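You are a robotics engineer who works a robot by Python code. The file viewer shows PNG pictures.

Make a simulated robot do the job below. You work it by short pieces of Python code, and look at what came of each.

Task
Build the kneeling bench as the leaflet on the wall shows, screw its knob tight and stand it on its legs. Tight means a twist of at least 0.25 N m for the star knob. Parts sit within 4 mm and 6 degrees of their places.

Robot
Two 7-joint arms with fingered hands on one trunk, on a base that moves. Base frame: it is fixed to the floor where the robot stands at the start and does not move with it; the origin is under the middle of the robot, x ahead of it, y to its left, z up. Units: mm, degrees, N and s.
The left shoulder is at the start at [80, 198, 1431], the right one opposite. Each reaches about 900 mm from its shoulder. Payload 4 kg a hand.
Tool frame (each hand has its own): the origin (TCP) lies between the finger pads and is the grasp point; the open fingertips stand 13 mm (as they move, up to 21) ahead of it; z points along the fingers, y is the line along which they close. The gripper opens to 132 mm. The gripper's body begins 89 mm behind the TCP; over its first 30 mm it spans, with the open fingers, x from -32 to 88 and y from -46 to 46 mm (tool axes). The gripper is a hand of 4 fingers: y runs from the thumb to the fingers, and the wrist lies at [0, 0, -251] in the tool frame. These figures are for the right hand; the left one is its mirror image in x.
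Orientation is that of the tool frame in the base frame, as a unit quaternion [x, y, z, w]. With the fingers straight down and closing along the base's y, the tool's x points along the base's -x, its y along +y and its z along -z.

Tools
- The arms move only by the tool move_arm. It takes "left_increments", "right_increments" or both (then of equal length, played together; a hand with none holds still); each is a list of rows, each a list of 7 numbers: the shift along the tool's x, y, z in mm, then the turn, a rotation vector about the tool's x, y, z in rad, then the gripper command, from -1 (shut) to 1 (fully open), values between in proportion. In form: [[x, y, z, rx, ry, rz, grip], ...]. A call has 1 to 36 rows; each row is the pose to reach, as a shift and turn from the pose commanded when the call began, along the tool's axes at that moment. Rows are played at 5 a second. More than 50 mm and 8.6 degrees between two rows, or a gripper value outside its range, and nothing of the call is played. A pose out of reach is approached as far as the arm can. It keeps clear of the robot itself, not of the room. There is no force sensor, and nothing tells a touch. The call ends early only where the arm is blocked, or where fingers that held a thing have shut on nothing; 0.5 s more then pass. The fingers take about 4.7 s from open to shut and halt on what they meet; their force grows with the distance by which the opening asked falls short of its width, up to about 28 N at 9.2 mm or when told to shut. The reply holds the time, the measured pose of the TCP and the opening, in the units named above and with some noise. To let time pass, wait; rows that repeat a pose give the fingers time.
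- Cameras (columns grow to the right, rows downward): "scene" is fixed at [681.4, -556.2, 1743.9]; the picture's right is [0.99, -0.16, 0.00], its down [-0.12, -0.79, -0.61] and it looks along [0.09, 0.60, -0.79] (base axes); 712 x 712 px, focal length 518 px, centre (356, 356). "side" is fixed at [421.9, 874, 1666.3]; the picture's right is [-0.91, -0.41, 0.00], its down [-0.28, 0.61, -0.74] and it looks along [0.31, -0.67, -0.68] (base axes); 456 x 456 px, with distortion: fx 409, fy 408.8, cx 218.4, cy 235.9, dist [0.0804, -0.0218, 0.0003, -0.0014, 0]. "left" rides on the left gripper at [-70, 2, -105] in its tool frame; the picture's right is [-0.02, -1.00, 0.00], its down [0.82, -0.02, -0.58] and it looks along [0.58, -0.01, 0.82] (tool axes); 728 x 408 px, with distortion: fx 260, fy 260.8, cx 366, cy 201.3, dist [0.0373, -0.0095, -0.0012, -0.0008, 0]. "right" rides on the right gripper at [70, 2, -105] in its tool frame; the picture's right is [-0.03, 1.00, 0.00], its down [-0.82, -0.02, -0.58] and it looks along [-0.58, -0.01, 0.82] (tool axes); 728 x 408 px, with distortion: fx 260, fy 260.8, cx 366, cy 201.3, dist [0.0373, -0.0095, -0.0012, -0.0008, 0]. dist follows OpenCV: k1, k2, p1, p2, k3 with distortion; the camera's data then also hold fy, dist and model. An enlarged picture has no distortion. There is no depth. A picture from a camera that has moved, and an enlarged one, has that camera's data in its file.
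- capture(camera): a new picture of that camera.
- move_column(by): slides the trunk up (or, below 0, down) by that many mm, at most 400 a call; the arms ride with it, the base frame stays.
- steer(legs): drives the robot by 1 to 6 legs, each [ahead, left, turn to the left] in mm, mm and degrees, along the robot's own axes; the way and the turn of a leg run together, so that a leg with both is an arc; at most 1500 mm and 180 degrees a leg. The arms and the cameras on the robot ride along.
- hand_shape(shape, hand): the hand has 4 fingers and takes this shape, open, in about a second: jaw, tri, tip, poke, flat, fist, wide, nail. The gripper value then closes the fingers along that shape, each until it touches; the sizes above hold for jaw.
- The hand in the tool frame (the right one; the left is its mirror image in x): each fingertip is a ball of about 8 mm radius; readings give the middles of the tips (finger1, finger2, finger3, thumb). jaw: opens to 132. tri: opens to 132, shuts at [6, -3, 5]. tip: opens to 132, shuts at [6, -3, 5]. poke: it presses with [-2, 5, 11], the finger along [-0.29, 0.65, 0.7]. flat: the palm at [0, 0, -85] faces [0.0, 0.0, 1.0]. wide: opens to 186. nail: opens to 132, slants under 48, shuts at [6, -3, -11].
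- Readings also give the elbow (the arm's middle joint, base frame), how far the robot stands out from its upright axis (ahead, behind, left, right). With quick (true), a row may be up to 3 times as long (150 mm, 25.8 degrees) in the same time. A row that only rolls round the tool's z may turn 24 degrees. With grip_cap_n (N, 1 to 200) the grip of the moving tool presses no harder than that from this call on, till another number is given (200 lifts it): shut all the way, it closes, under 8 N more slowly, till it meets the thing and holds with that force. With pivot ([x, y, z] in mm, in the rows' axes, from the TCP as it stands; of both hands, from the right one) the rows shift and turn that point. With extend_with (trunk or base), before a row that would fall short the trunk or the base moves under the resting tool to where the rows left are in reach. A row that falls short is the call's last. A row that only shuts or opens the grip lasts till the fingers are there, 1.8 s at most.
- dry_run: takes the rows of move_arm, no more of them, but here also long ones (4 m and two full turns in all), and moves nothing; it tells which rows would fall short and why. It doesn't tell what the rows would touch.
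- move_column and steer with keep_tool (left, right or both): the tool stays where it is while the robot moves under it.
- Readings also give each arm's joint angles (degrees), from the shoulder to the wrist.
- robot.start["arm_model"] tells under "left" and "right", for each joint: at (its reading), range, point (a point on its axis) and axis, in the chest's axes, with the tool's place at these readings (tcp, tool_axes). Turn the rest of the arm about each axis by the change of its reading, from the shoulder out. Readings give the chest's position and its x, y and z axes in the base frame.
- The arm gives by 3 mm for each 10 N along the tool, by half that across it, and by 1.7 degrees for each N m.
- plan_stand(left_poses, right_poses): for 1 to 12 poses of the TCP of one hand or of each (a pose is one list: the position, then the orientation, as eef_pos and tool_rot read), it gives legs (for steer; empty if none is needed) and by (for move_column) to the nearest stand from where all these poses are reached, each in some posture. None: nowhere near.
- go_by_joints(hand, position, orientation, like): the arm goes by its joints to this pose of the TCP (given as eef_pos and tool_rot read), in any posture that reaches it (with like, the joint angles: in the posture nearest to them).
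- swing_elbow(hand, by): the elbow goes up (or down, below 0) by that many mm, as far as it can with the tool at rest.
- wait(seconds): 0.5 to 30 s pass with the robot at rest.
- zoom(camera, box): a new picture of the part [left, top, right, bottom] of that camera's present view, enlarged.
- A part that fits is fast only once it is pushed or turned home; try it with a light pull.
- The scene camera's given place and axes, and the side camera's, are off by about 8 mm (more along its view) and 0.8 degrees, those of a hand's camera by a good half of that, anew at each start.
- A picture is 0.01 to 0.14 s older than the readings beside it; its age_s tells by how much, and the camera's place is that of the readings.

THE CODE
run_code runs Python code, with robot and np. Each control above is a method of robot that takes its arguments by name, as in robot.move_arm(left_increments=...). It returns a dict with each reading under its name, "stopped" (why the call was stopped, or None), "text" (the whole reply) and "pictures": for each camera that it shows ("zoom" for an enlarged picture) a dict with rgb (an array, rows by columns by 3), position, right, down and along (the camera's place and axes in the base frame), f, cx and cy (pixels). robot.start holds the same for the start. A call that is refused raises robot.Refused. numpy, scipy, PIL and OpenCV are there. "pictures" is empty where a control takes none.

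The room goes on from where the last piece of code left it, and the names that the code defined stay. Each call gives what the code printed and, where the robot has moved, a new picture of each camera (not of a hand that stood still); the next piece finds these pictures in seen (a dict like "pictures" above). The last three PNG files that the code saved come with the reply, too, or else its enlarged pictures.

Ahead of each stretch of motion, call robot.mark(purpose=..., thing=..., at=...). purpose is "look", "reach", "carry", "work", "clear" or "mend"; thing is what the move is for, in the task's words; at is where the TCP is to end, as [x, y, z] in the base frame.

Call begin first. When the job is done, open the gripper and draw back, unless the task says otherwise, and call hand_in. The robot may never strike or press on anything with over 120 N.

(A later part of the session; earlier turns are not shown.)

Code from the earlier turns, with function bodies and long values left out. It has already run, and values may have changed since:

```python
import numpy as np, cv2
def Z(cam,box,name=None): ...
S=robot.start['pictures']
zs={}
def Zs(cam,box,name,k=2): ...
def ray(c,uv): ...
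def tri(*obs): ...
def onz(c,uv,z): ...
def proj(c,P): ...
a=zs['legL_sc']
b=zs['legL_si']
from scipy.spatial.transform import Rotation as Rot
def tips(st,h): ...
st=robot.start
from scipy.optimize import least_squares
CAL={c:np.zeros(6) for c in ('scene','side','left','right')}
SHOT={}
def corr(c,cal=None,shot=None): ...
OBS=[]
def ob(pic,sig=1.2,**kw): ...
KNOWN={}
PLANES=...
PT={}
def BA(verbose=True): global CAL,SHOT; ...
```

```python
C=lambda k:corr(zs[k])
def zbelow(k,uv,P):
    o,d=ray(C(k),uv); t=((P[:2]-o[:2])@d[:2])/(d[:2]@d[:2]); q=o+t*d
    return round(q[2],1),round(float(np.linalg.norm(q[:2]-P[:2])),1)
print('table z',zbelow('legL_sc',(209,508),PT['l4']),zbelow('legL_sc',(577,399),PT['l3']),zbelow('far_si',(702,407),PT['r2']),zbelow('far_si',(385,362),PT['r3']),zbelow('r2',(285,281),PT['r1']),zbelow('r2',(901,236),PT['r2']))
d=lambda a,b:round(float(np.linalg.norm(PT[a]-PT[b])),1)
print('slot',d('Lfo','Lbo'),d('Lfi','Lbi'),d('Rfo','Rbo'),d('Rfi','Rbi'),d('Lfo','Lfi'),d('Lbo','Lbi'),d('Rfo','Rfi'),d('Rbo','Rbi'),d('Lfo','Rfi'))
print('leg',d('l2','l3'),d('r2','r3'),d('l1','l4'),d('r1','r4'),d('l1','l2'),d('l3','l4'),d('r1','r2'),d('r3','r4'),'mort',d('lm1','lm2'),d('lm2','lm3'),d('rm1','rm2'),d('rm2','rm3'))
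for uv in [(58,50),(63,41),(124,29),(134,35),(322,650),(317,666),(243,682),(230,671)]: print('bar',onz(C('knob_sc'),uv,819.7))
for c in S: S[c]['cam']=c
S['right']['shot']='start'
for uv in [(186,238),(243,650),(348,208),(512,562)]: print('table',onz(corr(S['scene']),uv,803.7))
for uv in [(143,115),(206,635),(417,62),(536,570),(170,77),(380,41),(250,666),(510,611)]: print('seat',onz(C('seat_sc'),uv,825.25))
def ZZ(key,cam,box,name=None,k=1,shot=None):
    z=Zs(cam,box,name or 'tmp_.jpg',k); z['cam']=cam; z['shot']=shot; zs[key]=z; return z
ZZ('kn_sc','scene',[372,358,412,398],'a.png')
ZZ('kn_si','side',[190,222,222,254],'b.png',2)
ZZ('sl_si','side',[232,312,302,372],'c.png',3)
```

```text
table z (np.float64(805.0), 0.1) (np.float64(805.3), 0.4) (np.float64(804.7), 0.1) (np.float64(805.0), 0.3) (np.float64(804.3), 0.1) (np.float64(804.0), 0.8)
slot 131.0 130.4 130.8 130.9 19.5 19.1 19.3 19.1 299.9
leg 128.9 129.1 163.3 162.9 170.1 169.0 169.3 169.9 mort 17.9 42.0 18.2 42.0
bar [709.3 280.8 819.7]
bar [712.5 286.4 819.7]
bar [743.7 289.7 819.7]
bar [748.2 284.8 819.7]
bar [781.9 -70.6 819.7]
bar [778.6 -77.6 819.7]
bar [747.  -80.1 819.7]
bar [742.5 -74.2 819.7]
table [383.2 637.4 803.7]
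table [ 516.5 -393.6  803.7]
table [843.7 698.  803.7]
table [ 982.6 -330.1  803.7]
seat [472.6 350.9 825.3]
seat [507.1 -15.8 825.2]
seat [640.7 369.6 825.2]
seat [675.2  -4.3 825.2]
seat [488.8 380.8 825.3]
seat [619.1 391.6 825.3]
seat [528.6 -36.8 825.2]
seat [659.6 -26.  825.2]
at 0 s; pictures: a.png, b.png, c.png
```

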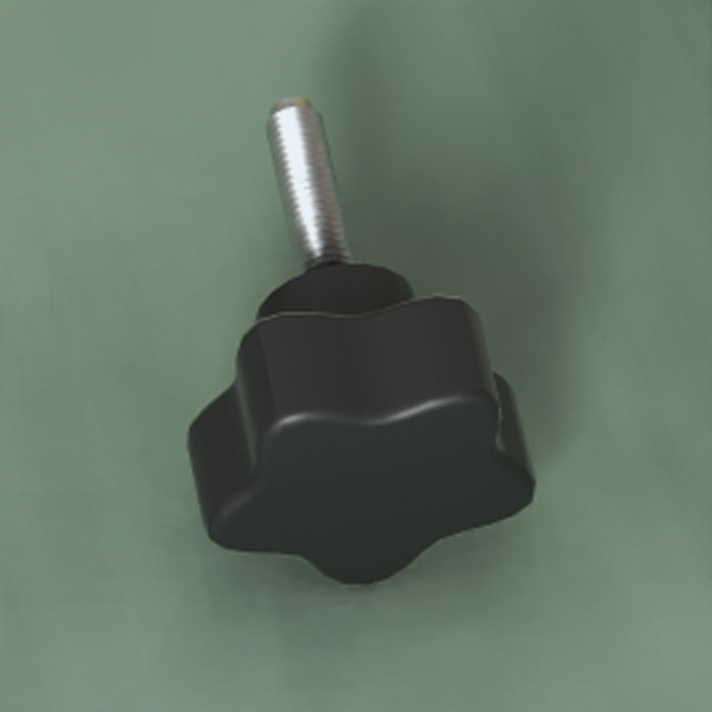

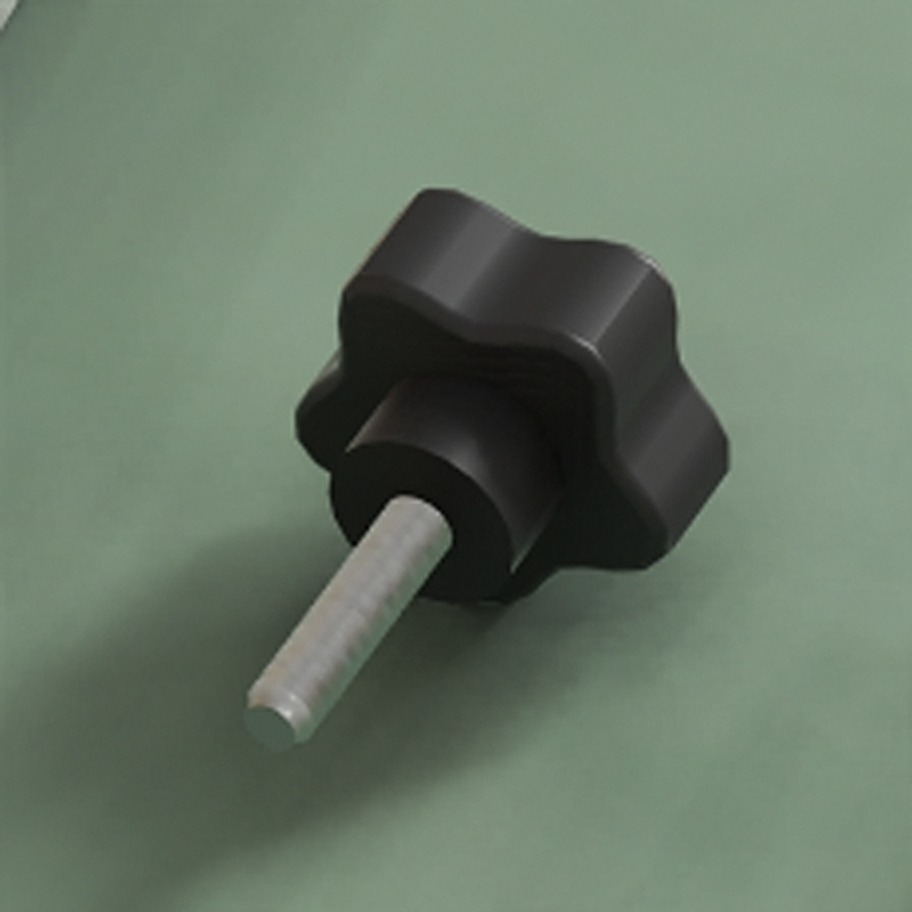

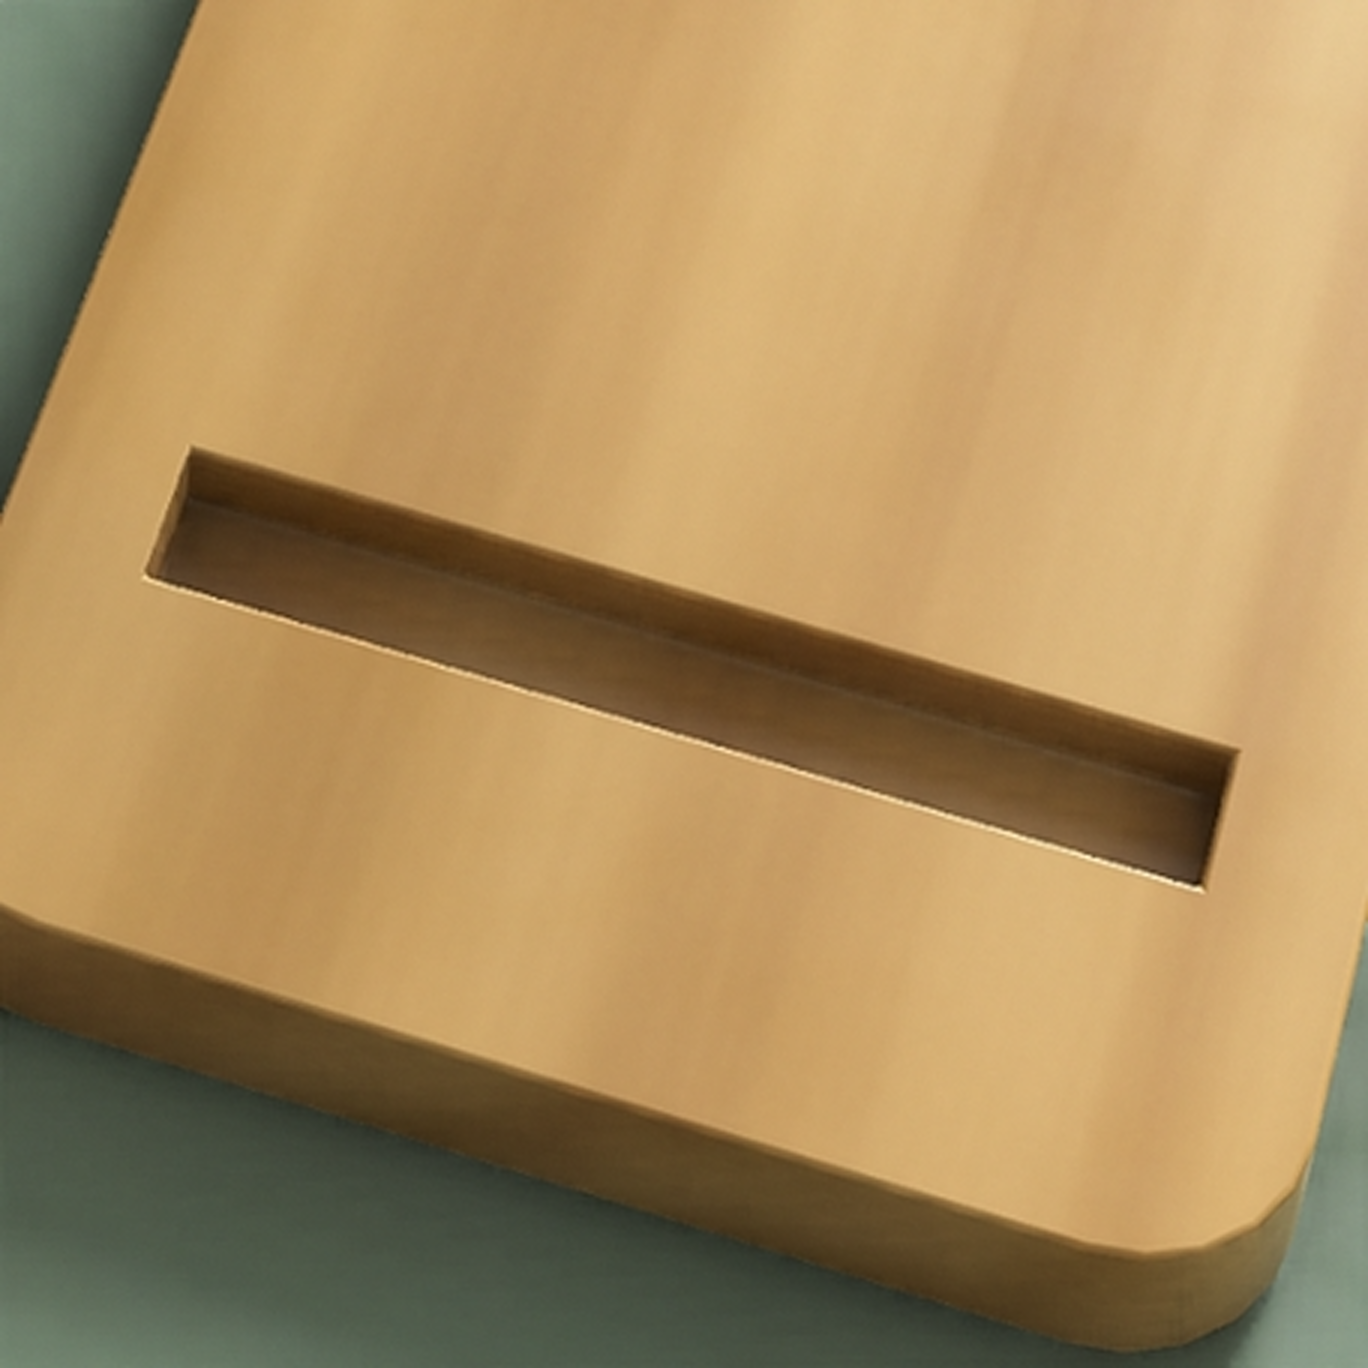

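```python
print('slot floor',zbelow('sl_si',(189,499),PT['Lbi']),zbelow('sl_si',(1222,795),PT['Lfi']))
print('ktip',tri((C('kn_si'),(270,727)),(C('kn_sc'),(291,108)),(C('r1'),(743,740))))
print('hub face',tri((C('kn_si'),(420,521)),(C('r1'),(671,740))))
print('head face',tri((C('kn_sc'),(368,484)),(C('r1'),(599,742))))
for uv in [(215,535),(270,425),(480,403),(530,492),(360,583)]:
    o,dd=ray(C('kn_sc'),uv); n=np.array([-0.08,1,0]); t=((np.array([852,47,825])-o)@n)/(dd@n); print(o+t*dd)
ZZ('tmp','right',[520,50,728,200],'a.png')
for uv in [(575,155),(605,138),(637,150),(537,74),(303,109)]: print('floor',onz(corr(S['right']),uv,0))
AM=robot.start['arm_model']
def rod(a,t):
    K=np.array([[0,-a[2],a[1]],[a[2],0,-a[0]],[-a[1],a[0],0]]); return np.eye(3)+np.sin(t)*K+(1-np.cos(t))*K@K
MD={}
for h in AM:
    m=AM[h]; ax=np.array(m['axis']); ax/=np.linalg.norm(ax,axis=1)[:,None]
    MD[h]=dict(at=np.array(m['at']),lo=np.array(m['range'])[:,0],hi=np.array(m['range'])[:,1],pt=np.array(m['point']),ax=ax,tcp=np.array(m['tcp']),R=Rot.from_matrix(np.array(m['tool_axes']).T).as_matrix())
def FK(h,q):
    m=MD[h]; R=np.eye(3); t=np.zeros(3); P=[];A=[]
    for i in range(7):
        P.append(R@m['pt'][i]+t); A.append(R@m['ax'][i])
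        Ri=rod(m['ax'][i],np.radians(q[i]-m['at'][i])); t=t+R@(m['pt'][i]-Ri@m['pt'][i]); R=R@Ri
    return R@m['tcp']+t,R@m['R'],np.array(P),np.array(A)
np.set_printoptions(precision=2)
for h in MD: print(FK(h,np.zeros(7)))
```

```text
slot floor (np.float64(814.8), 0.2) (np.float64(814.9), 0.5)
ktip (array([847.5, 112.2, 827.3]), [0.2, 0.1, 0.2])
hub face (array([846.1,  79.5, 828.4]), [0.3, 0.3])
head face (array([845.2,  47.5, 829.5]), [0.4, 0.4])
[824.2  44.8 827.1]
[830.7  45.3 850.5]
[859.2  47.6 845.8]
[867.7  48.3 822.1]
[845.   46.4 808.2]
floor [803.  908.5   0. ]
floor [ 722.7 1005.     0. ]
floor [ 786.3 1178.4    0. ]
floor [445.2 608.1   0. ]
floor [ 554.3 -353.9    0. ]
(array([  79.57,  197.49, -892.1 ]), array([[-0.,  1.,  0.],
       [ 1.,  0.,  0.],
       [ 0.,  0., -1.]]), array([[  78.8 ,  197.1 ,  100.3 ],
       [  78.92,  197.19,    0.3 ],
       [  79.05,  197.16, -167.75],
       [ 115.26,  197.24, -335.71],
       [  79.33,  197.25, -433.37],
       [  79.46,  197.29, -640.8 ],
       [  79.49,  197.4 , -710.8 ]]), array([[-0.  , -0.  ,  1.  ],
       [-0.  , -1.  , -0.  ],
       [-0.  , -1.  , -0.  ],
       [-0.  , -1.  , -0.  ],
       [-0.  , -0.  ,  1.  ],
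       [-0.  , -0.87,  0.5 ],
       [-0.  , -0.  ,  1.  ]]))
(array([  79.43, -197.69, -892.22]), array([[ 0.,  1.,  0.],
       [ 1., -0.,  0.],
       [ 0.,  0., -1.]]), array([[  78.8 , -197.9 ,  100.2 ],
       [  78.88, -197.91,    0.1 ],
       [  78.96, -197.89, -167.83],
       [ 115.11, -197.85, -335.7 ],
       [  79.09, -197.8 , -433.42],
       [  79.25, -197.75, -640.92],
       [  79.33, -197.69, -710.92]]), array([[ 0.  ,  0.  , -1.  ],
       [-0.  , -1.  , -0.  ],
       [-0.  , -1.  , -0.  ],
       [-0.  , -1.  , -0.  ],
       [ 0.  ,  0.  , -1.  ],
       [ 0.  , -0.87, -0.5 ],
       [ 0.  ,  0.  , -1.  ]]))
at 0 s; pictures: a.png
```

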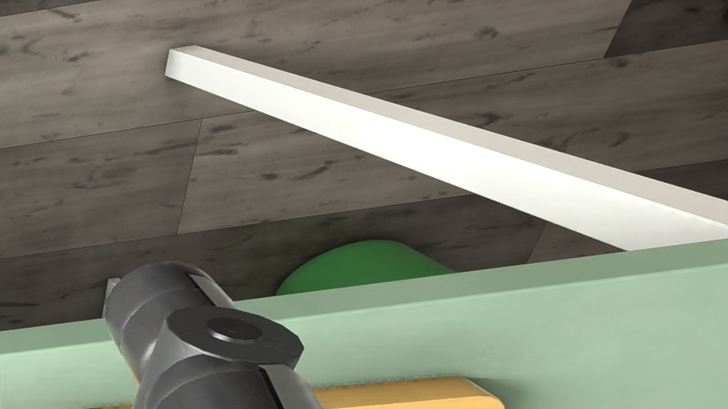

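```python
def Rz(d): return rod([0,0,1],np.radians(d))
def Rx(d): return rod([1,0,0],np.radians(d))
def Ry(d): return rod([0,1,0],np.radians(d))
def unit(v): v=np.array(v,float); return v/np.linalg.norm(v)
def frame(x,z):
    z=unit(z); x=np.array(x,float); x=unit(x-z*(x@z)); return np.stack([x,np.cross(z,x),z],1)
wrap=lambda a:(a+180)%360-180
R0=np.array([[0,1,0],[1,0,0],[0,0,-1.]])
def IKall(h,p,R,stand,sgn,phis=np.arange(0,150,2.)):
    bx,by,hd,cz=stand; m=MD[h]
    Rb=Rz(hd); pc=Rb.T@(np.array(p)-[bx,by,cz]); Rc=Rb.T@R
    w=pc-251.3*Rc[:,2]-np.array([79,197.5 if h=='left' else -197.5,0])
    yaw=np.degrees(np.arctan2(w[1],w[0])); r=np.hypot(w[0],w[1])
    W=complex(-w[2],r); out=[]
    L1=168.; c2=complex(168,36.2); c3=complex(305.1,-35.8)
    a6=np.array([0,-.866,.5 if h=='left' else -.5]); s=1 if h=='left' else -1
    for ph in phis:
        E=W-c3*np.exp(1j*np.radians(ph)); c=(abs(E)**2-L1**2-abs(c2)**2)/(2*L1*abs(c2))
        if abs(c)>1: continue
        g=np.arccos(c); q3=np.degrees(g-np.angle(c2)); q2=np.degrees(np.angle(E)-np.angle(L1+abs(c2)*np.exp(1j*g))); q4=ph-q2-q3
        M=(Rz(yaw)@Ry(-ph)).T@Rc@R0.T
        c6=(M[2,2]-.25)/.75
        if c6<-1: continue
        q6=sgn*np.degrees(np.arccos(min(1,c6))); R6=rod(a6,np.radians(q6))
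        a5=np.degrees(np.arctan2(M[1,2],M[0,2])-np.arctan2(R6[1,2],R6[0,2]))
        N=(Rz(a5)@R6).T@M; a7=np.degrees(np.arctan2(N[1,0],N[0,0]))
        q=np.array([s*yaw,q2,q3,q4,wrap(s*a5),q6,wrap(s*a7)])
        if np.all(q[:4]>=m['lo'][:4]) and np.all(q[:4]<=m['hi'][:4]): out.append(q)
    return out
np.set_printoptions(precision=1)
st0=(0.6,1.3,0,1430.7)
for h,sg in(('left',-1),('right',1)):
    print(IKall(h,st[h+'_eef_pos'],Rot.from_quat(st[h+'_tool_rot']).as_matrix(),st0,sg,[sum(st[h+'_joint angles'][1:4])]))
O=np.array([573.4,177.5,825.25]); psi=5.35; ex,ey,ez=Rz(psi).T
aR=unit([-.196,.9806,0]); aL=unit([.989,.149,0]); nR=np.array([782.05,-131.2,818]); nL=np.array([769.5,541.25,818])
K={'right':[('pick camwide',nR-90*aR,frame(-aR,-ez)),('pick camnarrow',nR-90*aR,frame(aR,-ez)),
 ('place camup',O-150*ey+80*ez,frame(ez,ey)),('roll camfront',O-150*ey+140*ez,frame(-ex,ey)),('place camdown',O-150*ey+80*ez,frame(-ez,ey)),('roll camback',O-150*ey+140*ez,frame(ex,ey)),
 ('bar pick',[758,-22,818],frame(-ey,-ez)),('bar start',O-485*ey+24*ez,frame(-ey,-ez)),('bar end',O-224*ey+24*ez,frame(-ey,-ez)),
 ('knob 25',[845,57,829],frame(ez,[0,1,-.47])),('knob top',[845,57,829],frame(-ey,-ez)),('screw',O+60*ez,frame(-ex,-ez))],
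 'left':[('pick camwide',nL-90*aL,frame(aL,-ez)),('pick camnarrow',nL-90*aL,frame(-aL,-ez)),
 ('place camup',O+150*ey+80*ez,frame(-ez,-ey)),('roll camfront',O+150*ey+140*ez,frame(ex,-ey)),('place camdown',O+150*ey+80*ez,frame(ez,-ey)),('roll camback',O+150*ey+140*ez,frame(-ex,-ey)),
 ('bar',O-24*ey+24*ez,frame(ey,-ez)),('bar2',O+70*ey+24*ez,frame(ey,-ez))]}
def show(stand):
    print(stand)
    for h,sg in(('left',-1),('right',1)):
        for n,p,R in K[h]:
            for s_ in (sg,):
                o=IKall(h,p,R,stand,s_)
                print(h,n.ljust(15),len(o),*( [o[0].round().astype(int),o[-1].round().astype(int)] if o else []))
show((130,135,5,1280)); show((130,135,5,1400))
```

```text
[array([  17.9,  -39.9,   66.3,   88. ,   63.4, -152.1,  135.6])]
[array([-29.7, -54.6,  84.5,  86.7, 110.8, 158.3,  50.7])]
(130, 135, 5, 1280)
left pick camwide    10 [  16   18   62    6   33 -104  -70] [  16   29   12   63   48 -131  -55]
left pick camnarrow  10 [  16   18   62    6   33 -104  110] [  16   29   12   63   48 -131  125]
left place camup     11 [  30   -3   64    5  146 -158   42] [  30   15   -2   73  168 -170   76]
left roll camfront   12 [  30  -11   79    7  155 -164  -34] [  30    6   15   75  173 -169   -4]
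left place camdown   11 [  30   -3   64    5  146 -158 -138] [  30   15   -2   73  168 -170 -104]
left roll camback    12 [  30  -11   79    7  155 -164  146] [  30    6   15   75  173 -169  176]
left bar             14 [ -31  -18   94   18   38 -115   69] [ -31   15   10   96   90 -180  121]
left bar2            12 [ -19  -31   95   35   42 -121   61] [ -19   -2   29   93   90 -180  109]
right pick camwide    6 [ 21  53  21   4 152  93 -55] [ 21  52   5  31 146 107 -61]
right pick camnarrow  6 [ 21  53  21   4 152  93 125] [ 21  52   5  31 146 107 119]
right place camup     11 [  28   -3   64    5 -170  157   85] [  28   16   -3   74 -169  167   98]
right roll camfront   12 [  28  -11   79    7 -171  162   -1] [  28    6   14   75 -163  167   20]
right place camdown   11 [  28   -3   64    5 -170  157  -95] [  28   16   -3   74 -169  167  -82]
right roll camback    12 [  28  -11   79    7 -171  162  179] [  28    6   14   75 -163  167 -160]
right bar pick        10 [  1  21  58   7 147 104 -34] [  1  37  -2  69 132 131 -49]
right bar start       14 [ 38  -3  89   4 145 109 -73] [  38   19   13   84  112  157 -105]
right bar end         11 [  4 -36  93  43 137 124 -47] [  4  -7  34  94  90 180 -94]
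right knob 25         0
right knob top        0
right screw           10 [-29 -21  94  29 135 128  73] [-29  -2  45  77  90 180  28]
(130, 135, 5, 1400)
left pick camwide    7 [ 16  31  33   4  23 -80 -80] [ 16  33   9  38  29 -96 -74]
left pick camnarrow  7 [ 16  31  33   4  23 -80 100] [ 16  33   9  38  29 -96 106]
left place camup     0
left roll camfront   8 [  30    9   43    7  137 -153  -62] [  30   17    3   52  153 -163  -37]
left place camdown   0
left roll camback    8 [  30    9   43    7  137 -153  118] [  30   17    3   52  153 -163  143]
left bar             13 [-31 -11  80   7  27 -91  58] [ -31   17   -4   87   43 -124   75]
left bar2            15 [-19 -23  92   5  26 -88  45] [ -19    7    1   94   45 -128   65]
right pick camwide    0
right pick camnarrow  0
right place camup     0
right roll camfront   8 [  28    9   42    7 -169  151   -9] [  28   17    2   52 -171  161   -2]
right place camdown   0
right roll camback    8 [  28    9   42    7 -169  151  171] [  28   17    2   52 -171  161  178]
right bar pick        6 [  1  36  26   6 157  80 -25] [  1  37   6  35 152  93 -30]
right bar start       11 [ 38   3  67   6 153  91 -65] [ 38  19   6  71 140 118 -78]
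right bar end         14 [  4 -30  93  14 153  91 -31] [  4   0  10  93 135 128 -49]
right knob 25         0
right knob top        0
right screw           14 [-29 -16  90   7 151  96  89] [-29   9  10  87 130 134  68]
at 0 s; pictures: none, as the robot has not moved
```

```python
K['right']+= [('knob 50',[845,57,829],frame(ez,[0,1,-1.2])),('knob ins',O+60*ez,frame(ez,[1,0.2,-.85])),('bar pick2',[758,-22,818],frame(ey,-ez)),('bar start2',O-485*ey+24*ez,frame(ey,-ez)),('bar end2',O-264*ey+24*ez,frame(ey,-ez))]
def show(stand,hs):
    print(stand)
    for h,sg in hs:
        for n,p,R in K[h]:
            o=IKall(h,p,R,stand,sg)
            print(h,sg,n.ljust(15),len(o),*( [o[0].round().astype(int),o[-1].round().astype(int)] if o else []))
show((90,230,5,1300),[('left',-1)])
show((210,0,5,1300),[('left',-1),('right',-1),('right',1)])
show((50,128,5,1280),[('left',-1),('right',-1),('right',1)])
ZZ('tmp','left',[360,60,560,260],'a.png')
for uv in [(402,176),(478,178),(440,84),(380,140),(520,140)]: print(onz(corr(S['left']),uv,250),onz(corr(S['left']),uv,300))
print(tri((corr(S['left']),(414,121)),(corr(S['scene']),(144,503)),(corr(S['side']),(398,438))))
```

```text
(90, 230, 5, 1300)
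left -1 pick camwide    10 [  5  24  54   4  30 -98 -61] [   5   39   -4   65   43 -124  -48]
left -1 pick camnarrow  10 [  5  24  54   4  30 -98 119] [   5   39   -4   65   43 -124  132]
left -1 place camup     10 [  15   -3   60    7  130 -130   20] [  15   11    4   66  137 -133   40]
left -1 roll camfront   13 [  15  -11   78    3  133 -131  -63] [  15   10    4   80  140 -133  -37]
left -1 place camdown   10 [  15   -3   60    7  130 -130 -160] [  15   11    4   66  137 -133 -140]
left -1 roll camback    13 [  15  -11   78    3  133 -131  117] [  15   10    4   80  140 -133  143]
left -1 bar             11 [ -38   11   70    6   34 -107   73] [ -38   26   12   69   53 -138   91]
left -1 bar2            14 [ -29   -7   89    6   34 -107   63] [ -29   17   11   86   63 -151   92]
(210, 0, 5, 1300)
left -1 pick camwide    10 [  33   17   59    7   31 -101  -89] [  33   33    2   67   45 -128  -74]
left -1 pick camnarrow  10 [  33   17   59    7   31 -101   91] [  33   33    2   67   45 -128  106]
left -1 place camup     0
left -1 roll camfront   0
left -1 place camdown   0
left -1 roll camback    0
left -1 bar             12 [ -14  -53   93   58   42 -121   56] [ -14  -14   25  109   90 -180  105]
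left -1 bar2            12 [   3  -56   93   61   42 -121   39] [   3  -16   26  110   90 -180   87]
right -1 pick camwide    12 [   8    8   71    5   31 -101 -163] [   8   32   -7   81   50 -134 -145]
right -1 pick camnarrow  12 [   8    8   71    5   31 -101   17] [   8   32   -7   81   50 -134   35]
right -1 place camup     14 [  11  -35   87    7  128 -124   13] [  11   -6    0   91  134 -127   41]
right -1 roll camfront   13 [  11  -45   92   25  131 -126  -64] [  11  -13   14   95  136 -127  -39]
right -1 place camdown   14 [  11  -35   87    7  128 -124 -167] [  11   -6    0   91  134 -127 -139]
right -1 roll camback    13 [  11  -45   92   25  131 -126  116] [  11  -13   14   95  136 -127  141]
right -1 bar pick        12 [ -15    4   76    5   31 -101 -134] [ -15   21   11   74   50 -134 -115]
right -1 bar start       12 [  25  -46   92   52   42 -121 -164] [  25   -8   22  106   90 -180 -116]
right -1 bar end         12 [ -22  -49   93   54   42 -121 -117] [ -22  -11   24  107   90 -180  -69]
right -1 knob 25         0
right -1 knob top        6 [ -20   51   21    5   28  -93 -133] [ -20   52    2   34   34 -107 -127]
right -1 screw           15 [ -49   -7   95    5   37 -112   -5] [ -49   20   11   90   90 -180   49]
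right -1 knob 50         8 [ -4  33  39   2  66 -86  21] [ -4  37   7  44  70 -99  36]
right -1 knob ins        13 [ -72  -43   91   40  -24  -83 -171] [ -72    1    1  110  -11 -105 -179]
right -1 bar pick2       12 [ -15    4   76    5   31 -101   46] [ -15   21   11   74   50 -134   65]
right -1 bar start2      12 [  25  -46   92   52   42 -121   16] [  25   -8   22  106   90 -180   64]
right -1 bar end2        12 [ -15  -53   93   58   42 -121   56] [ -15  -14   25  109   90 -180  104]
right 1 pick camwide    12 [  8   8  71   5 149 101 -46] [  8  32  -7  81 130 134 -65]
right 1 pick camnarrow  12 [  8   8  71   5 149 101 134] [  8  32  -7  81 130 134 115]
right 1 place camup     14 [  11  -35   87    7 -139  124  106] [  11   -6    0   91 -136  127  131]
right 1 roll camfront   13 [  11  -45   92   25 -138  126   27] [  11  -13   14   95 -134  127   51]
right 1 place camdown   14 [  11  -35   87    7 -139  124  -74] [  11   -6    0   91 -136  127  -49]
right 1 roll camback    13 [  11  -45   92   25 -138  126 -153] [  11  -13   14   95 -134  127 -129]
right 1 bar pick        12 [-15   4  76   5 149 101 -16] [-15  21  11  74 130 134 -35]
right 1 bar start       12 [ 25 -46  92  52 138 121 -67] [  25   -8   22  106   90  180 -116]
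right 1 bar end         12 [-22 -49  93  54 138 121 -20] [-22 -11  24 107  90 180 -69]
right 1 knob 25         0
right 1 knob top        6 [-20  51  21   5 152  93  -9] [-20  52   2  34 146 107 -15]
right 1 screw           15 [-49  -7  95   5 143 112 102] [-49  20  11  90  90 180  49]
right 1 knob 50         8 [  -4   33   39    2 -163   86  152] [  -4   37    7   44 -171   99  155]
right 1 knob ins        13 [-72 -43  91  40 108  83 -39] [-72   1   1 110 103 105 -65]
right 1 bar pick2       12 [-15   4  76   5 149 101 164] [-15  21  11  74 130 134 145]
right 1 bar start2      12 [ 25 -46  92  52 138 121 113] [ 25  -8  22 106  90 180  64]
right 1 bar end2        12 [-15 -53  93  58 138 121 153] [-15 -14  25 109  90 180 104]
(50, 128, 5, 1280)
left -1 pick camwide    6 [ 14  59  15   3  27 -91 -74] [  14   56    2   28   33 -104  -68]
left -1 pick camnarrow  6 [ 14  59  15   3  27 -91 106] [  14   56    2   28   33 -104  112]
left -1 place camup     7 [  25   24   35    5  138 -146   31] [  25   27    8   41  146 -151   47]
left -1 roll camfront   10 [  25   14   56    2  143 -150  -48] [  25   24    8   59  154 -153  -26]
left -1 place camdown   7 [  25   24   35    5  138 -146 -149] [  25   27    8   41  146 -151 -133]
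left -1 roll camback    10 [  25   14   56    2  143 -150  132] [  25   24    8   59  154 -153  154]
left -1 bar             13 [ -26    7   78    4   35 -109   62] [ -26   33   -4   85   63 -151   89]
left -1 bar2            14 [ -16   -4   90    4   35 -109   51] [ -16   18   15   83   68 -157   83]
right -1 pick camwide    0
right -1 pick camnarrow  0
right -1 place camup     7 [  24   25   34    5  137 -146   30] [  24   28    6   42  146 -150   47]
right -1 roll camfront   10 [  24   15   55    2  143 -149  -49] [  24   25    6   59  154 -152  -26]
right -1 place camdown   7 [  24   25   34    5  137 -146 -150] [  24   28    6   42  146 -150 -133]
right -1 roll camback    10 [  24   15   55    2  143 -149  131] [  24   25    6   59  154 -152  154]
right -1 bar pick        0
right -1 bar start       10 [  32   19   64    7   35 -109 -177] [  32   32   12   65   53 -138 -160]
right -1 bar end         15 [   3   -9   94    5   35 -109 -148] [   3   18   10   90   74 -164 -109]
right -1 knob 25         0
right -1 knob top        0
right -1 screw           14 [ -24    5   85    3   38 -115  -28] [ -24   30    3   86   90 -180   24]
right -1 knob 50         0
right -1 knob ins        13 [-35 -51  92  51 -14 -58 145] [-35  -5   5 116   1 -84 142]
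right -1 bar pick2       0
right -1 bar start2      10 [  32   19   64    7   35 -109    3] [  32   32   12   65   53 -138   20]
right -1 bar end2        15 [   8   -8   93    5   35 -109   27] [   8   20    7   91   74 -164   66]
right 1 pick camwide    0
right 1 pick camnarrow  0
right 1 place camup     7 [  24   25   34    5 -160  146   93] [  24   28    6   42 -158  150  103]
right 1 roll camfront   10 [  24   15   55    2 -159  149    9] [  24   25    6   59 -154  152   26]
right 1 place camdown   7 [  24   25   34    5 -160  146  -87] [  24   28    6   42 -158  150  -77]
right 1 roll camback    10 [  24   15   55    2 -159  149 -171] [  24   25    6   59 -154  152 -154]
right 1 bar pick        0
right 1 bar start       10 [ 32  19  64   7 145 109 -68] [ 32  32  12  65 127 138 -85]
right 1 bar end         15 [  3  -9  94   5 145 109 -39] [  3  18  10  90 106 164 -77]
right 1 knob 25         0
right 1 knob top        0
right 1 screw           14 [-24   5  85   3 142 115  76] [-24  30   3  86  90 180  24]
right 1 knob 50         0
right 1 knob ins        13 [-35 -51  92  51 135  58 -66] [-35  -5   5 116 133  84 -87]
right 1 bar pick2       0
right 1 bar start2      10 [ 32  19  64   7 145 109 112] [ 32  32  12  65 127 138  95]
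right 1 bar end2        15 [  8  -8  93   5 145 109 136] [  8  20   7  91 106 164  98]
[-65.  141.1 250. ] [-36.6 149.6 300. ]
[ -66.9 -148.7  250. ] [ -38.4 -123.4  300. ]
[258.8  59.3 250. ] [268.4  72.6 300. ]
[ 75.9 233.  250. ] [ 96.1 236.3 300. ]
[  85.9 -250.3  250. ] [ 105.5 -219.1  300. ]
(array([146.3, 125.7, 263.4]), [2.5, 3.5, 1.0])
at 0 s; pictures: a.png
```

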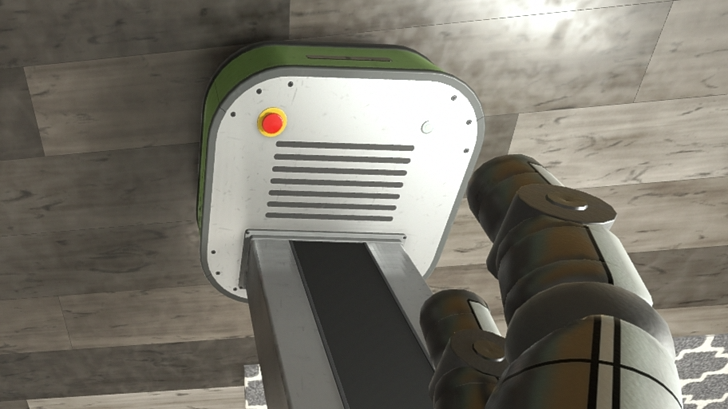

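```python
print('piano stool foot',onz(corr(S['scene']),(80,299),0))
from scipy.interpolate import PchipInterpolator, CubicSpline
from scipy.spatial.transform import RotationSpline, Slerp
ST=dict(robot.start); CMD={}; GR={'left':1.,'right':1.}
def upd(r,resync=()):
    for k,v in r.items():
        if k!='pictures': ST[k]=v
    for h in resync: CMD[h]=pose(h)
    if r.get('stopped'): print('STOPPED:',r['stopped'])
    return r
def pose(h): return np.array(ST[h+'_eef_pos'],float),Rot.from_quat(ST[h+'_tool_rot']).as_matrix()
def rv(R): return np.degrees(Rot.from_matrix(R).as_rotvec())
def rep(h):
    p,R=pose(h); s=f"{h} t={ST['clock']} p={p} w={ST[h+'_gripper_width']} q={np.array(ST[h+'_joint angles'])} chest={np.array(ST['chest position'])}"
    if h in CMD: s+=f" err={p-CMD[h][0]} rot={np.round(rv(R@CMD[h][1].T),2).tolist()}"
    print(s)
def rows_from(h,poses):
    p0,R0_=CMD[h]
    return [[*map(float,R0_.T@(p-p0)),*map(float,Rot.from_matrix(R0_.T@R).as_rotvec()),float(np.clip(g,-1,1))] for p,R,g in poses]
def path(h,wps,v=40,w=7.5,n=None,smooth=0.12):
    W=[(CMD[h][0],CMD[h][1],GR[h])]
    for x in wps:
        p=W[-1][0] if x[0] is None else np.array(x[0],float); R=W[-1][1] if len(x)<2 or x[1] is None else x[1]; g=W[-1][2] if len(x)<3 or x[2] is None else x[2]
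        W.append((p,R,g))
    T=[0]
    for i,(a,b) in enumerate(zip(W,W[1:])):
        vv=wps[i][3] if len(wps[i])>3 else v
        T.append(T[-1]+max(np.linalg.norm(b[0]-a[0])/vv,np.linalg.norm(rv(b[1]@a[1].T))/w,abs(b[2]-a[2])/0.085,0.01))
    T=np.array(T); P=PchipInterpolator(T,np.array([x[0] for x in W])); SL=Slerp(T,Rot.from_matrix([x[1] for x in W]))
    N=n or max(1,int(np.ceil(T[-1])))
    while True:
        k=np.arange(N)+.5; vel=np.minimum(1,np.minimum(k+.5,N-k)/2.5); t=np.minimum(np.cumsum(vel)/vel.sum()*T[-1],T[-1])
        out=[(P(x),SL(x).as_matrix(),float(np.interp(x,T,[y[2] for y in W]))) for x in t]
        A=[W[0]]+out
        dm=max(np.linalg.norm(b[0]-a[0]) for a,b in zip(A,A[1:])); am=max(np.linalg.norm(rv(b[1]@a[1].T)) for a,b in zip(A,A[1:]))
        if n or (dm<=min(49,v*1.25) and am<=min(8.4,w*1.15)): return out
        N+=1
def play(dry=False,**kw):
    hs={h:kw.pop(h) for h in ('left','right') if h in kw}
    N=len(next(iter(hs.values())))
    if dry:
        idx=np.unique(np.linspace(0,N-1,min(N,36)).round().astype(int))
        r=robot.dry_run(**{h+'_increments':rows_from(h,[P[i] for i in idx]) for h,P in hs.items()}); print(N,'rows:',r['text']); return r
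    for i in range(0,N,36):
        r=robot.move_arm(**{h+'_increments':rows_from(h,P[i:i+36]) for h,P in hs.items()},**kw); upd(r)
        for h,P in hs.items():
            l=P[i:i+36][-1]; CMD[h]=(np.array(l[0]),l[1]); GR[h]=l[2]
        if r.get('stopped'): print(r['text']); break
    for h in hs: rep(h)
    return r
def mark(p,t,at): robot.mark(purpose=p,thing=t,at=[float(x) for x in at])
gL=nL-88*aL
mark('reach','left leg',gL)
r=upd(robot.steer(legs=[[99,226,5]]),('left','right')); print(r['text'])
r=upd(robot.move_column(by=-120),('left','right'))
r=upd(robot.hand_shape(shape='wide',hand='left'),('left','right')); print(r['text'])
```

```text
piano stool foot [-336.8 1295.8   -0. ]
clock: 3.1
left_eef_pos: [419.0, 549.5, 1007.9]
left_tool_rot: [-0.043, 0.999, -0.001, -0.001]
left_gripper_width: 131.9
left_shape: jaw
left_fingertips: [[-18.6, 73.6, 4.1], [18.2, 73.9, 5.1], [18.0, -75.2, 5.1], [-17.4, -73.5, 4.8]]
left_joint angles: [18.2, -39.6, 65.8, 89.0, 65.6, -154.5, 137.3]
left_elbow: [153.5, 429.5, 1163.7]
right_eef_pos: [405.7, 193.8, 1058.4]
right_tool_rot: [-0.044, 0.999, 0.0, -0.001]
right_gripper_width: 131.8
right_shape: jaw
right_fingertips: [[18.1, 74.1, 5.5], [-17.3, 73.6, 5.7], [-19.0, -73.8, 4.9], [17.5, -73.5, 5.4]]
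right_joint angles: [-29.9, -55.7, 86.0, 86.2, 110.6, 158.7, 50.5]
right_elbow: [167.9, 27.4, 1206.7]
trunk travel left (down, up): [-836.0, 4.0]
robot x, y, heading: [90.1, 229.5, 5.0]
stands out: [453.0, 275.0, 374.0, 342.0]
chest position: [90.7, 232.2, 1426.4]
chest axes: [[0.9962, 0.0871, -0.0016], [-0.0871, 0.9962, -0.0021], [0.0014, 0.0022, 1.0]]
clock: 5.9
left_eef_pos: [420.6, 548.8, 887.7]
left_tool_rot: [-0.044, 0.999, 0.001, 0.0]
left_gripper_width: 184.3
left_shape: wide
left_fingertips: [[-18.0, 101.3, -12.0], [17.8, 100.3, -12.3], [18.0, -100.9, -12.2], [-17.6, -101.2, -14.2]]
left_joint angles: [18.2, -38.6, 64.1, 90.0, 66.1, -155.1, 137.9]
left_elbow: [153.1, 432.6, 1040.7]
right_eef_pos: [405.1, 191.9, 937.7]
right_tool_rot: [-0.044, 0.999, 0.0, -0.001]
right_gripper_width: 131.8
right_shape: jaw
right_fingertips: [[18.1, 74.1, 5.5], [-17.3, 73.6, 5.7], [-19.0, -73.8, 4.9], [17.5, -73.5, 5.4]]
right_joint angles: [-30.0, -55.0, 84.9, 86.8, 110.2, 159.2, 50.2]
right_elbow: [169.3, 26.0, 1087.9]
trunk travel left (down, up): [-716.0, 124.0]
robot x, y, heading: [90.0, 229.3, 5.0]
stands out: [452.0, 275.0, 401.0, 344.0]
chest position: [89.7, 229.0, 1309.1]
chest axes: [[0.9962, 0.087, -0.0008], [-0.087, 0.9962, -0.0003], [0.0007, 0.0003, 1.0]]
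at 6 s; pictures: scene, right, left, side
```

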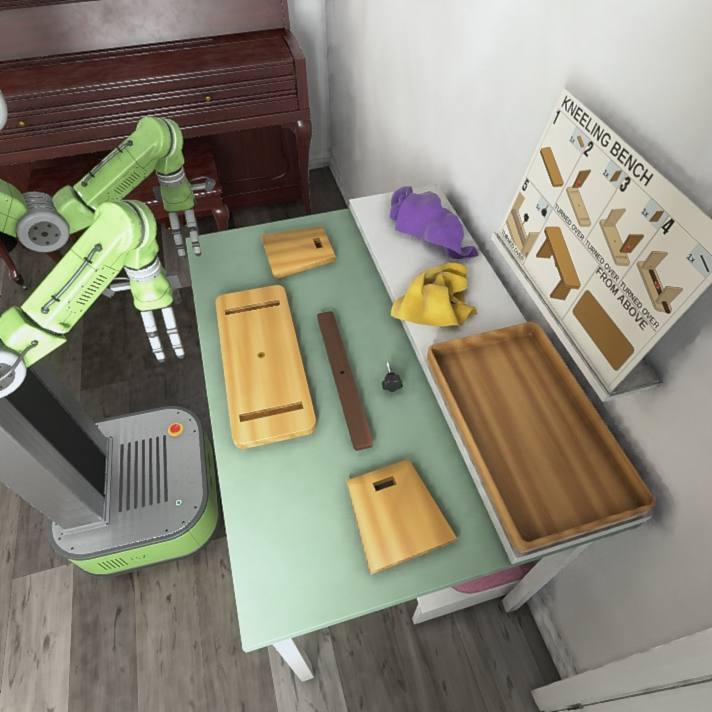

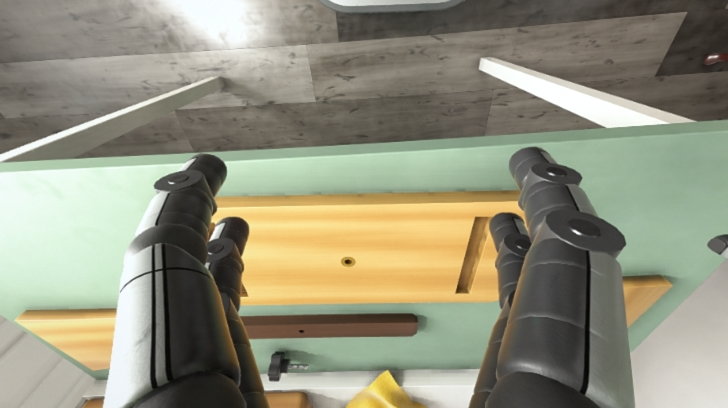

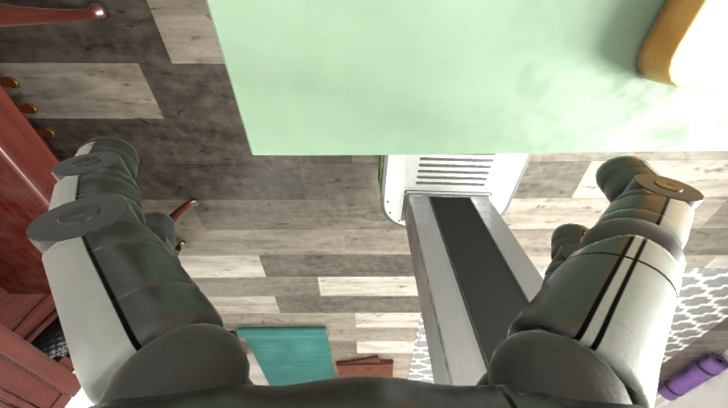

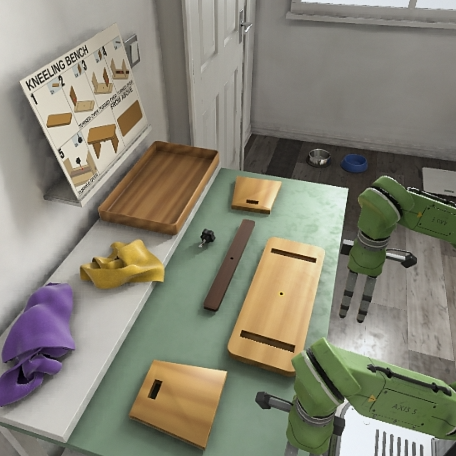

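```python
for i in range(3):
    r=robot.capture(camera='right'); c=r['pictures']['right']; print(list(r.keys()),c['position'],c['along'].tolist())
ZZ('s2a','right',[330,195,510,305],'a.png',2,'s2')
ZZ('s2b','right',[245,300,425,400],'b.png',2,'s2')
ZZ('s2c','side',[320,255,396,331],'c.png',2)
for k,ns in (('s2a',['ins','Lfi','Lfo','Lbi','Lbo']),('s2b',['bh','ktip'])):
    print(k,[(n,proj(C(k),PT[n])[0]) for n in ns])
print(proj(C('s2c'),tips(ST,'right')))
```

```text
['stopped', 'text', 'taken', 'pictures'] [ 335.6  186.6 1044.2] [0.5749, 0.0366, -0.8174]
['stopped', 'text', 'taken', 'pictures'] [ 335.6  186.6 1044.2] [0.5749, 0.0366, -0.8174]
['stopped', 'text', 'taken', 'pictures'] [ 335.6  186.6 1044.2] [0.5749, 0.0366, -0.8174]
s2a [('ins', array([188.5, 494.1])), ('Lfi', array([1135.7,  161.4])), ('Lfo', array([1274.4,  156.5])), ('Lbi', array([988.7, 728.6])), ('Lbo', array([1095. ,  727.4]))]
s2b [('bh', array([448.6, 264.2])), ('ktip', array([498.9, 545.2]))]
[[476.2 776.6]
 [275.4 721.8]
 [363.3 153.8]
 [549.3 200.4]]
at 6 s; pictures: a.png, b.png, c.png
```

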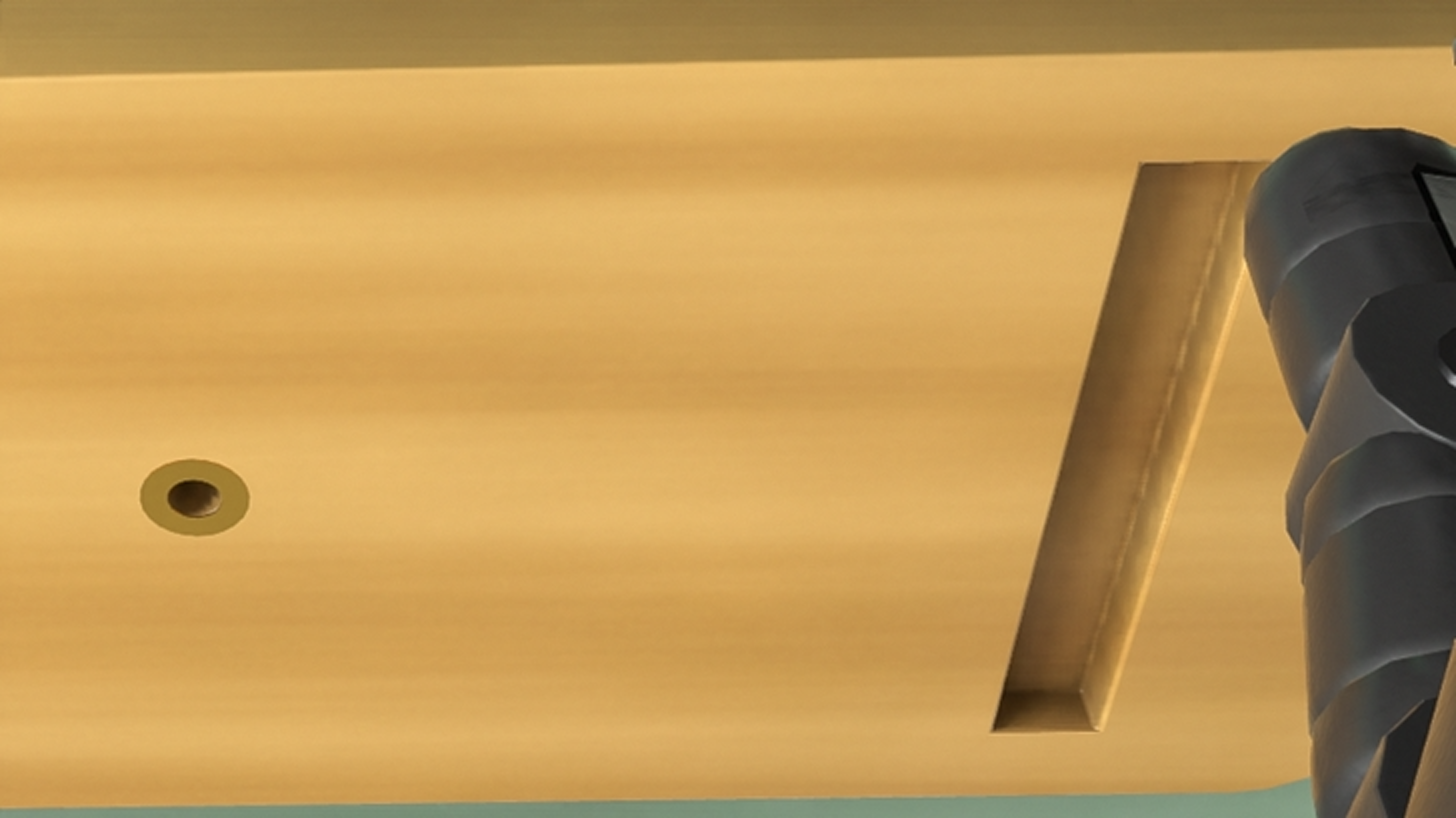

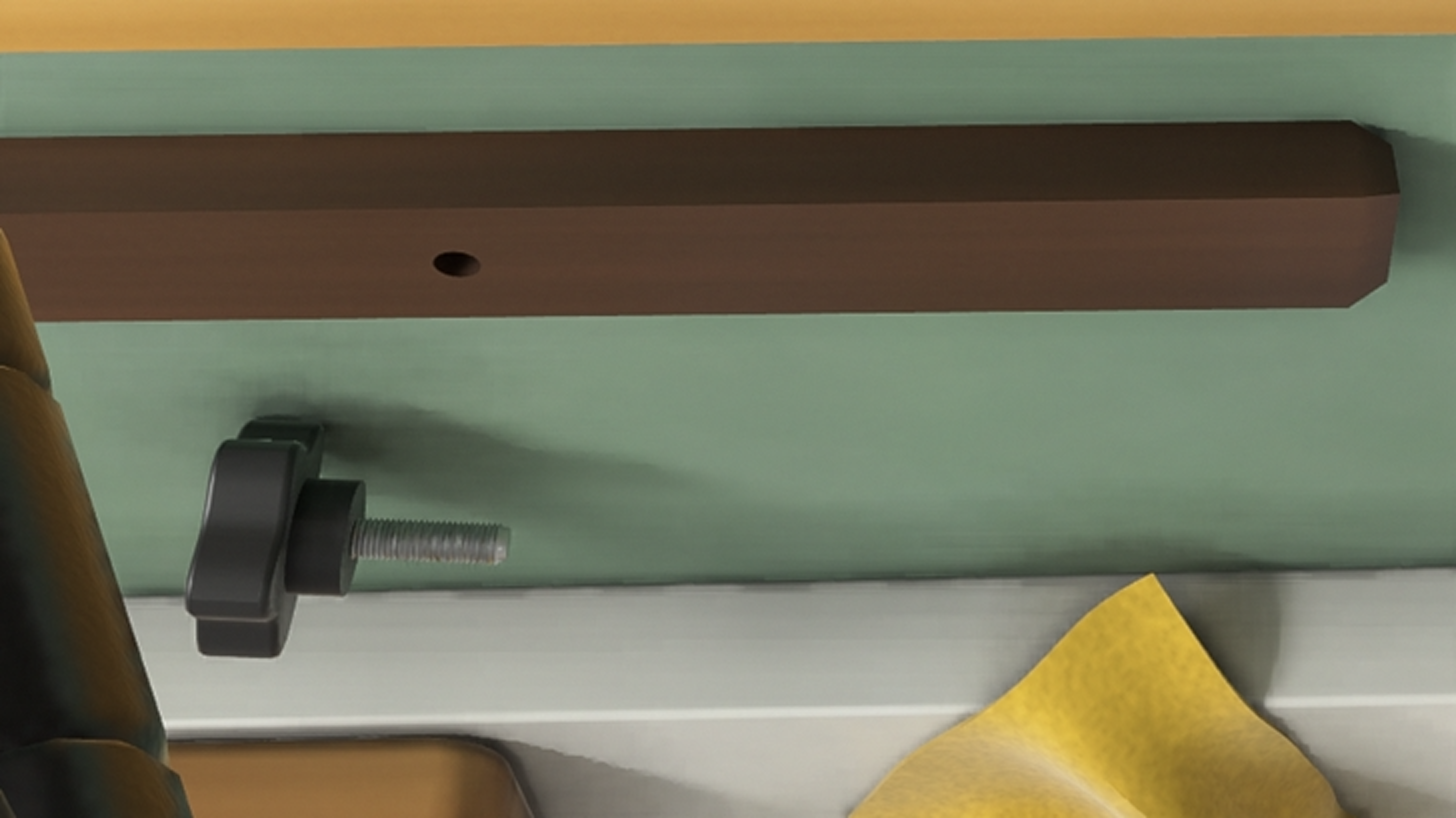

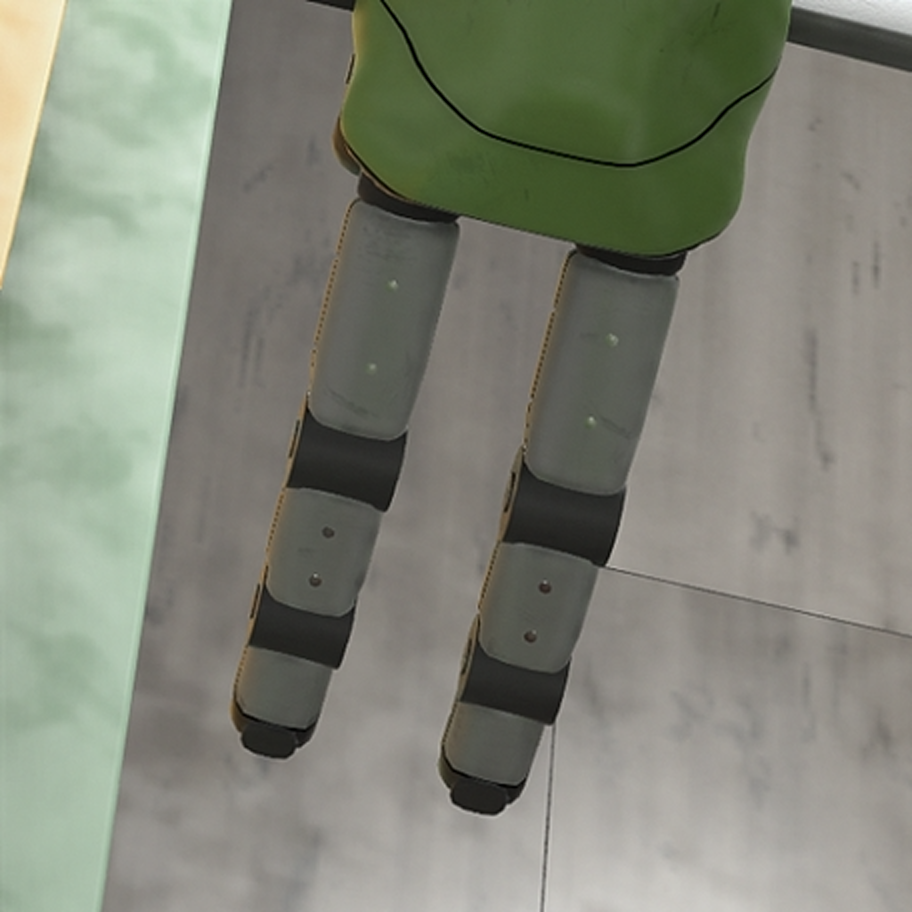

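```python
ob('s2a',2,ins=(194.5,497.5),Lfi=(1139.5,162.5),Lbi=(990,732),Lbo=(1101,731))
ob('s2b',2,bh=(456.5,264),ktip=(507,543.5))
def known_tips(h,tag):
    p,R=pose(h); s=1 if h=='right' else -1
    for i,t in enumerate([[18*s,74,5],[-18*s,74,5],[-18*s,-74,5],[18*s,-74,5]]): KNOWN[tag+str(i)]=p+R@t
known_tips('right','s2t'); ob('s2c',8,s2t0=(484,763),s2t1=(277,707))
BA(); print(PT['ins'],PT['l1'])
def legframe(k):
    n=(PT[k+'2']+PT[k+'3'])/2; w=(PT[k+'1']+PT[k+'4'])/2
    b=unit(PT[k+'4']-PT[k+'1']+PT[k+'3']-PT[k+'2']); a=unit(unit(n-w)+np.cross(ez,b)); a[2]=0
    return n,unit(a)
nL,aL=legframe('l'); print(nL,aL)
gw=lambda w,mx=132:2*w/mx-1
RpL=frame(aL,-ez); gL=nL-82*aL
pre=np.array([gL[0],gL[1],868])
P=path('left',[((CMD['left'][0]+pre)/2+[0,0,12],frame([-.1,1,0],-ez),0.9),(pre,RpL,gw(166,186))])
r=play(dry=True,left=P)
```

```text
cost 18.31098324839738 126
scene [-4.06, -2.75, 5.87, 0.03, -0.27, 0.05]
side [-1.76, -4.48, 1.94, -0.14, -0.68, 0.21]
left [-0.0, 0.0, -0.0, 0.0, 0.0, 0.0]
right [0.37, -4.6, -2.95, 0.31, -0.32, -0.18]
sd ins [0.9 0.9 1. ]
[574.  178.2 824.2] [590.5 597.9 820.4]
[770.3 542.5 820.4] [1.  0.2 0. ]
24 rows: every row is in reach
left fingertips at the last pose, as now bent (base frame): [[685.0, 426.0, 882.0], [720.0, 431.0, 882.0], [690.0, 631.0, 882.0], [655.0, 626.0, 883.0]]
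at 6 s; pictures: scene, side
```

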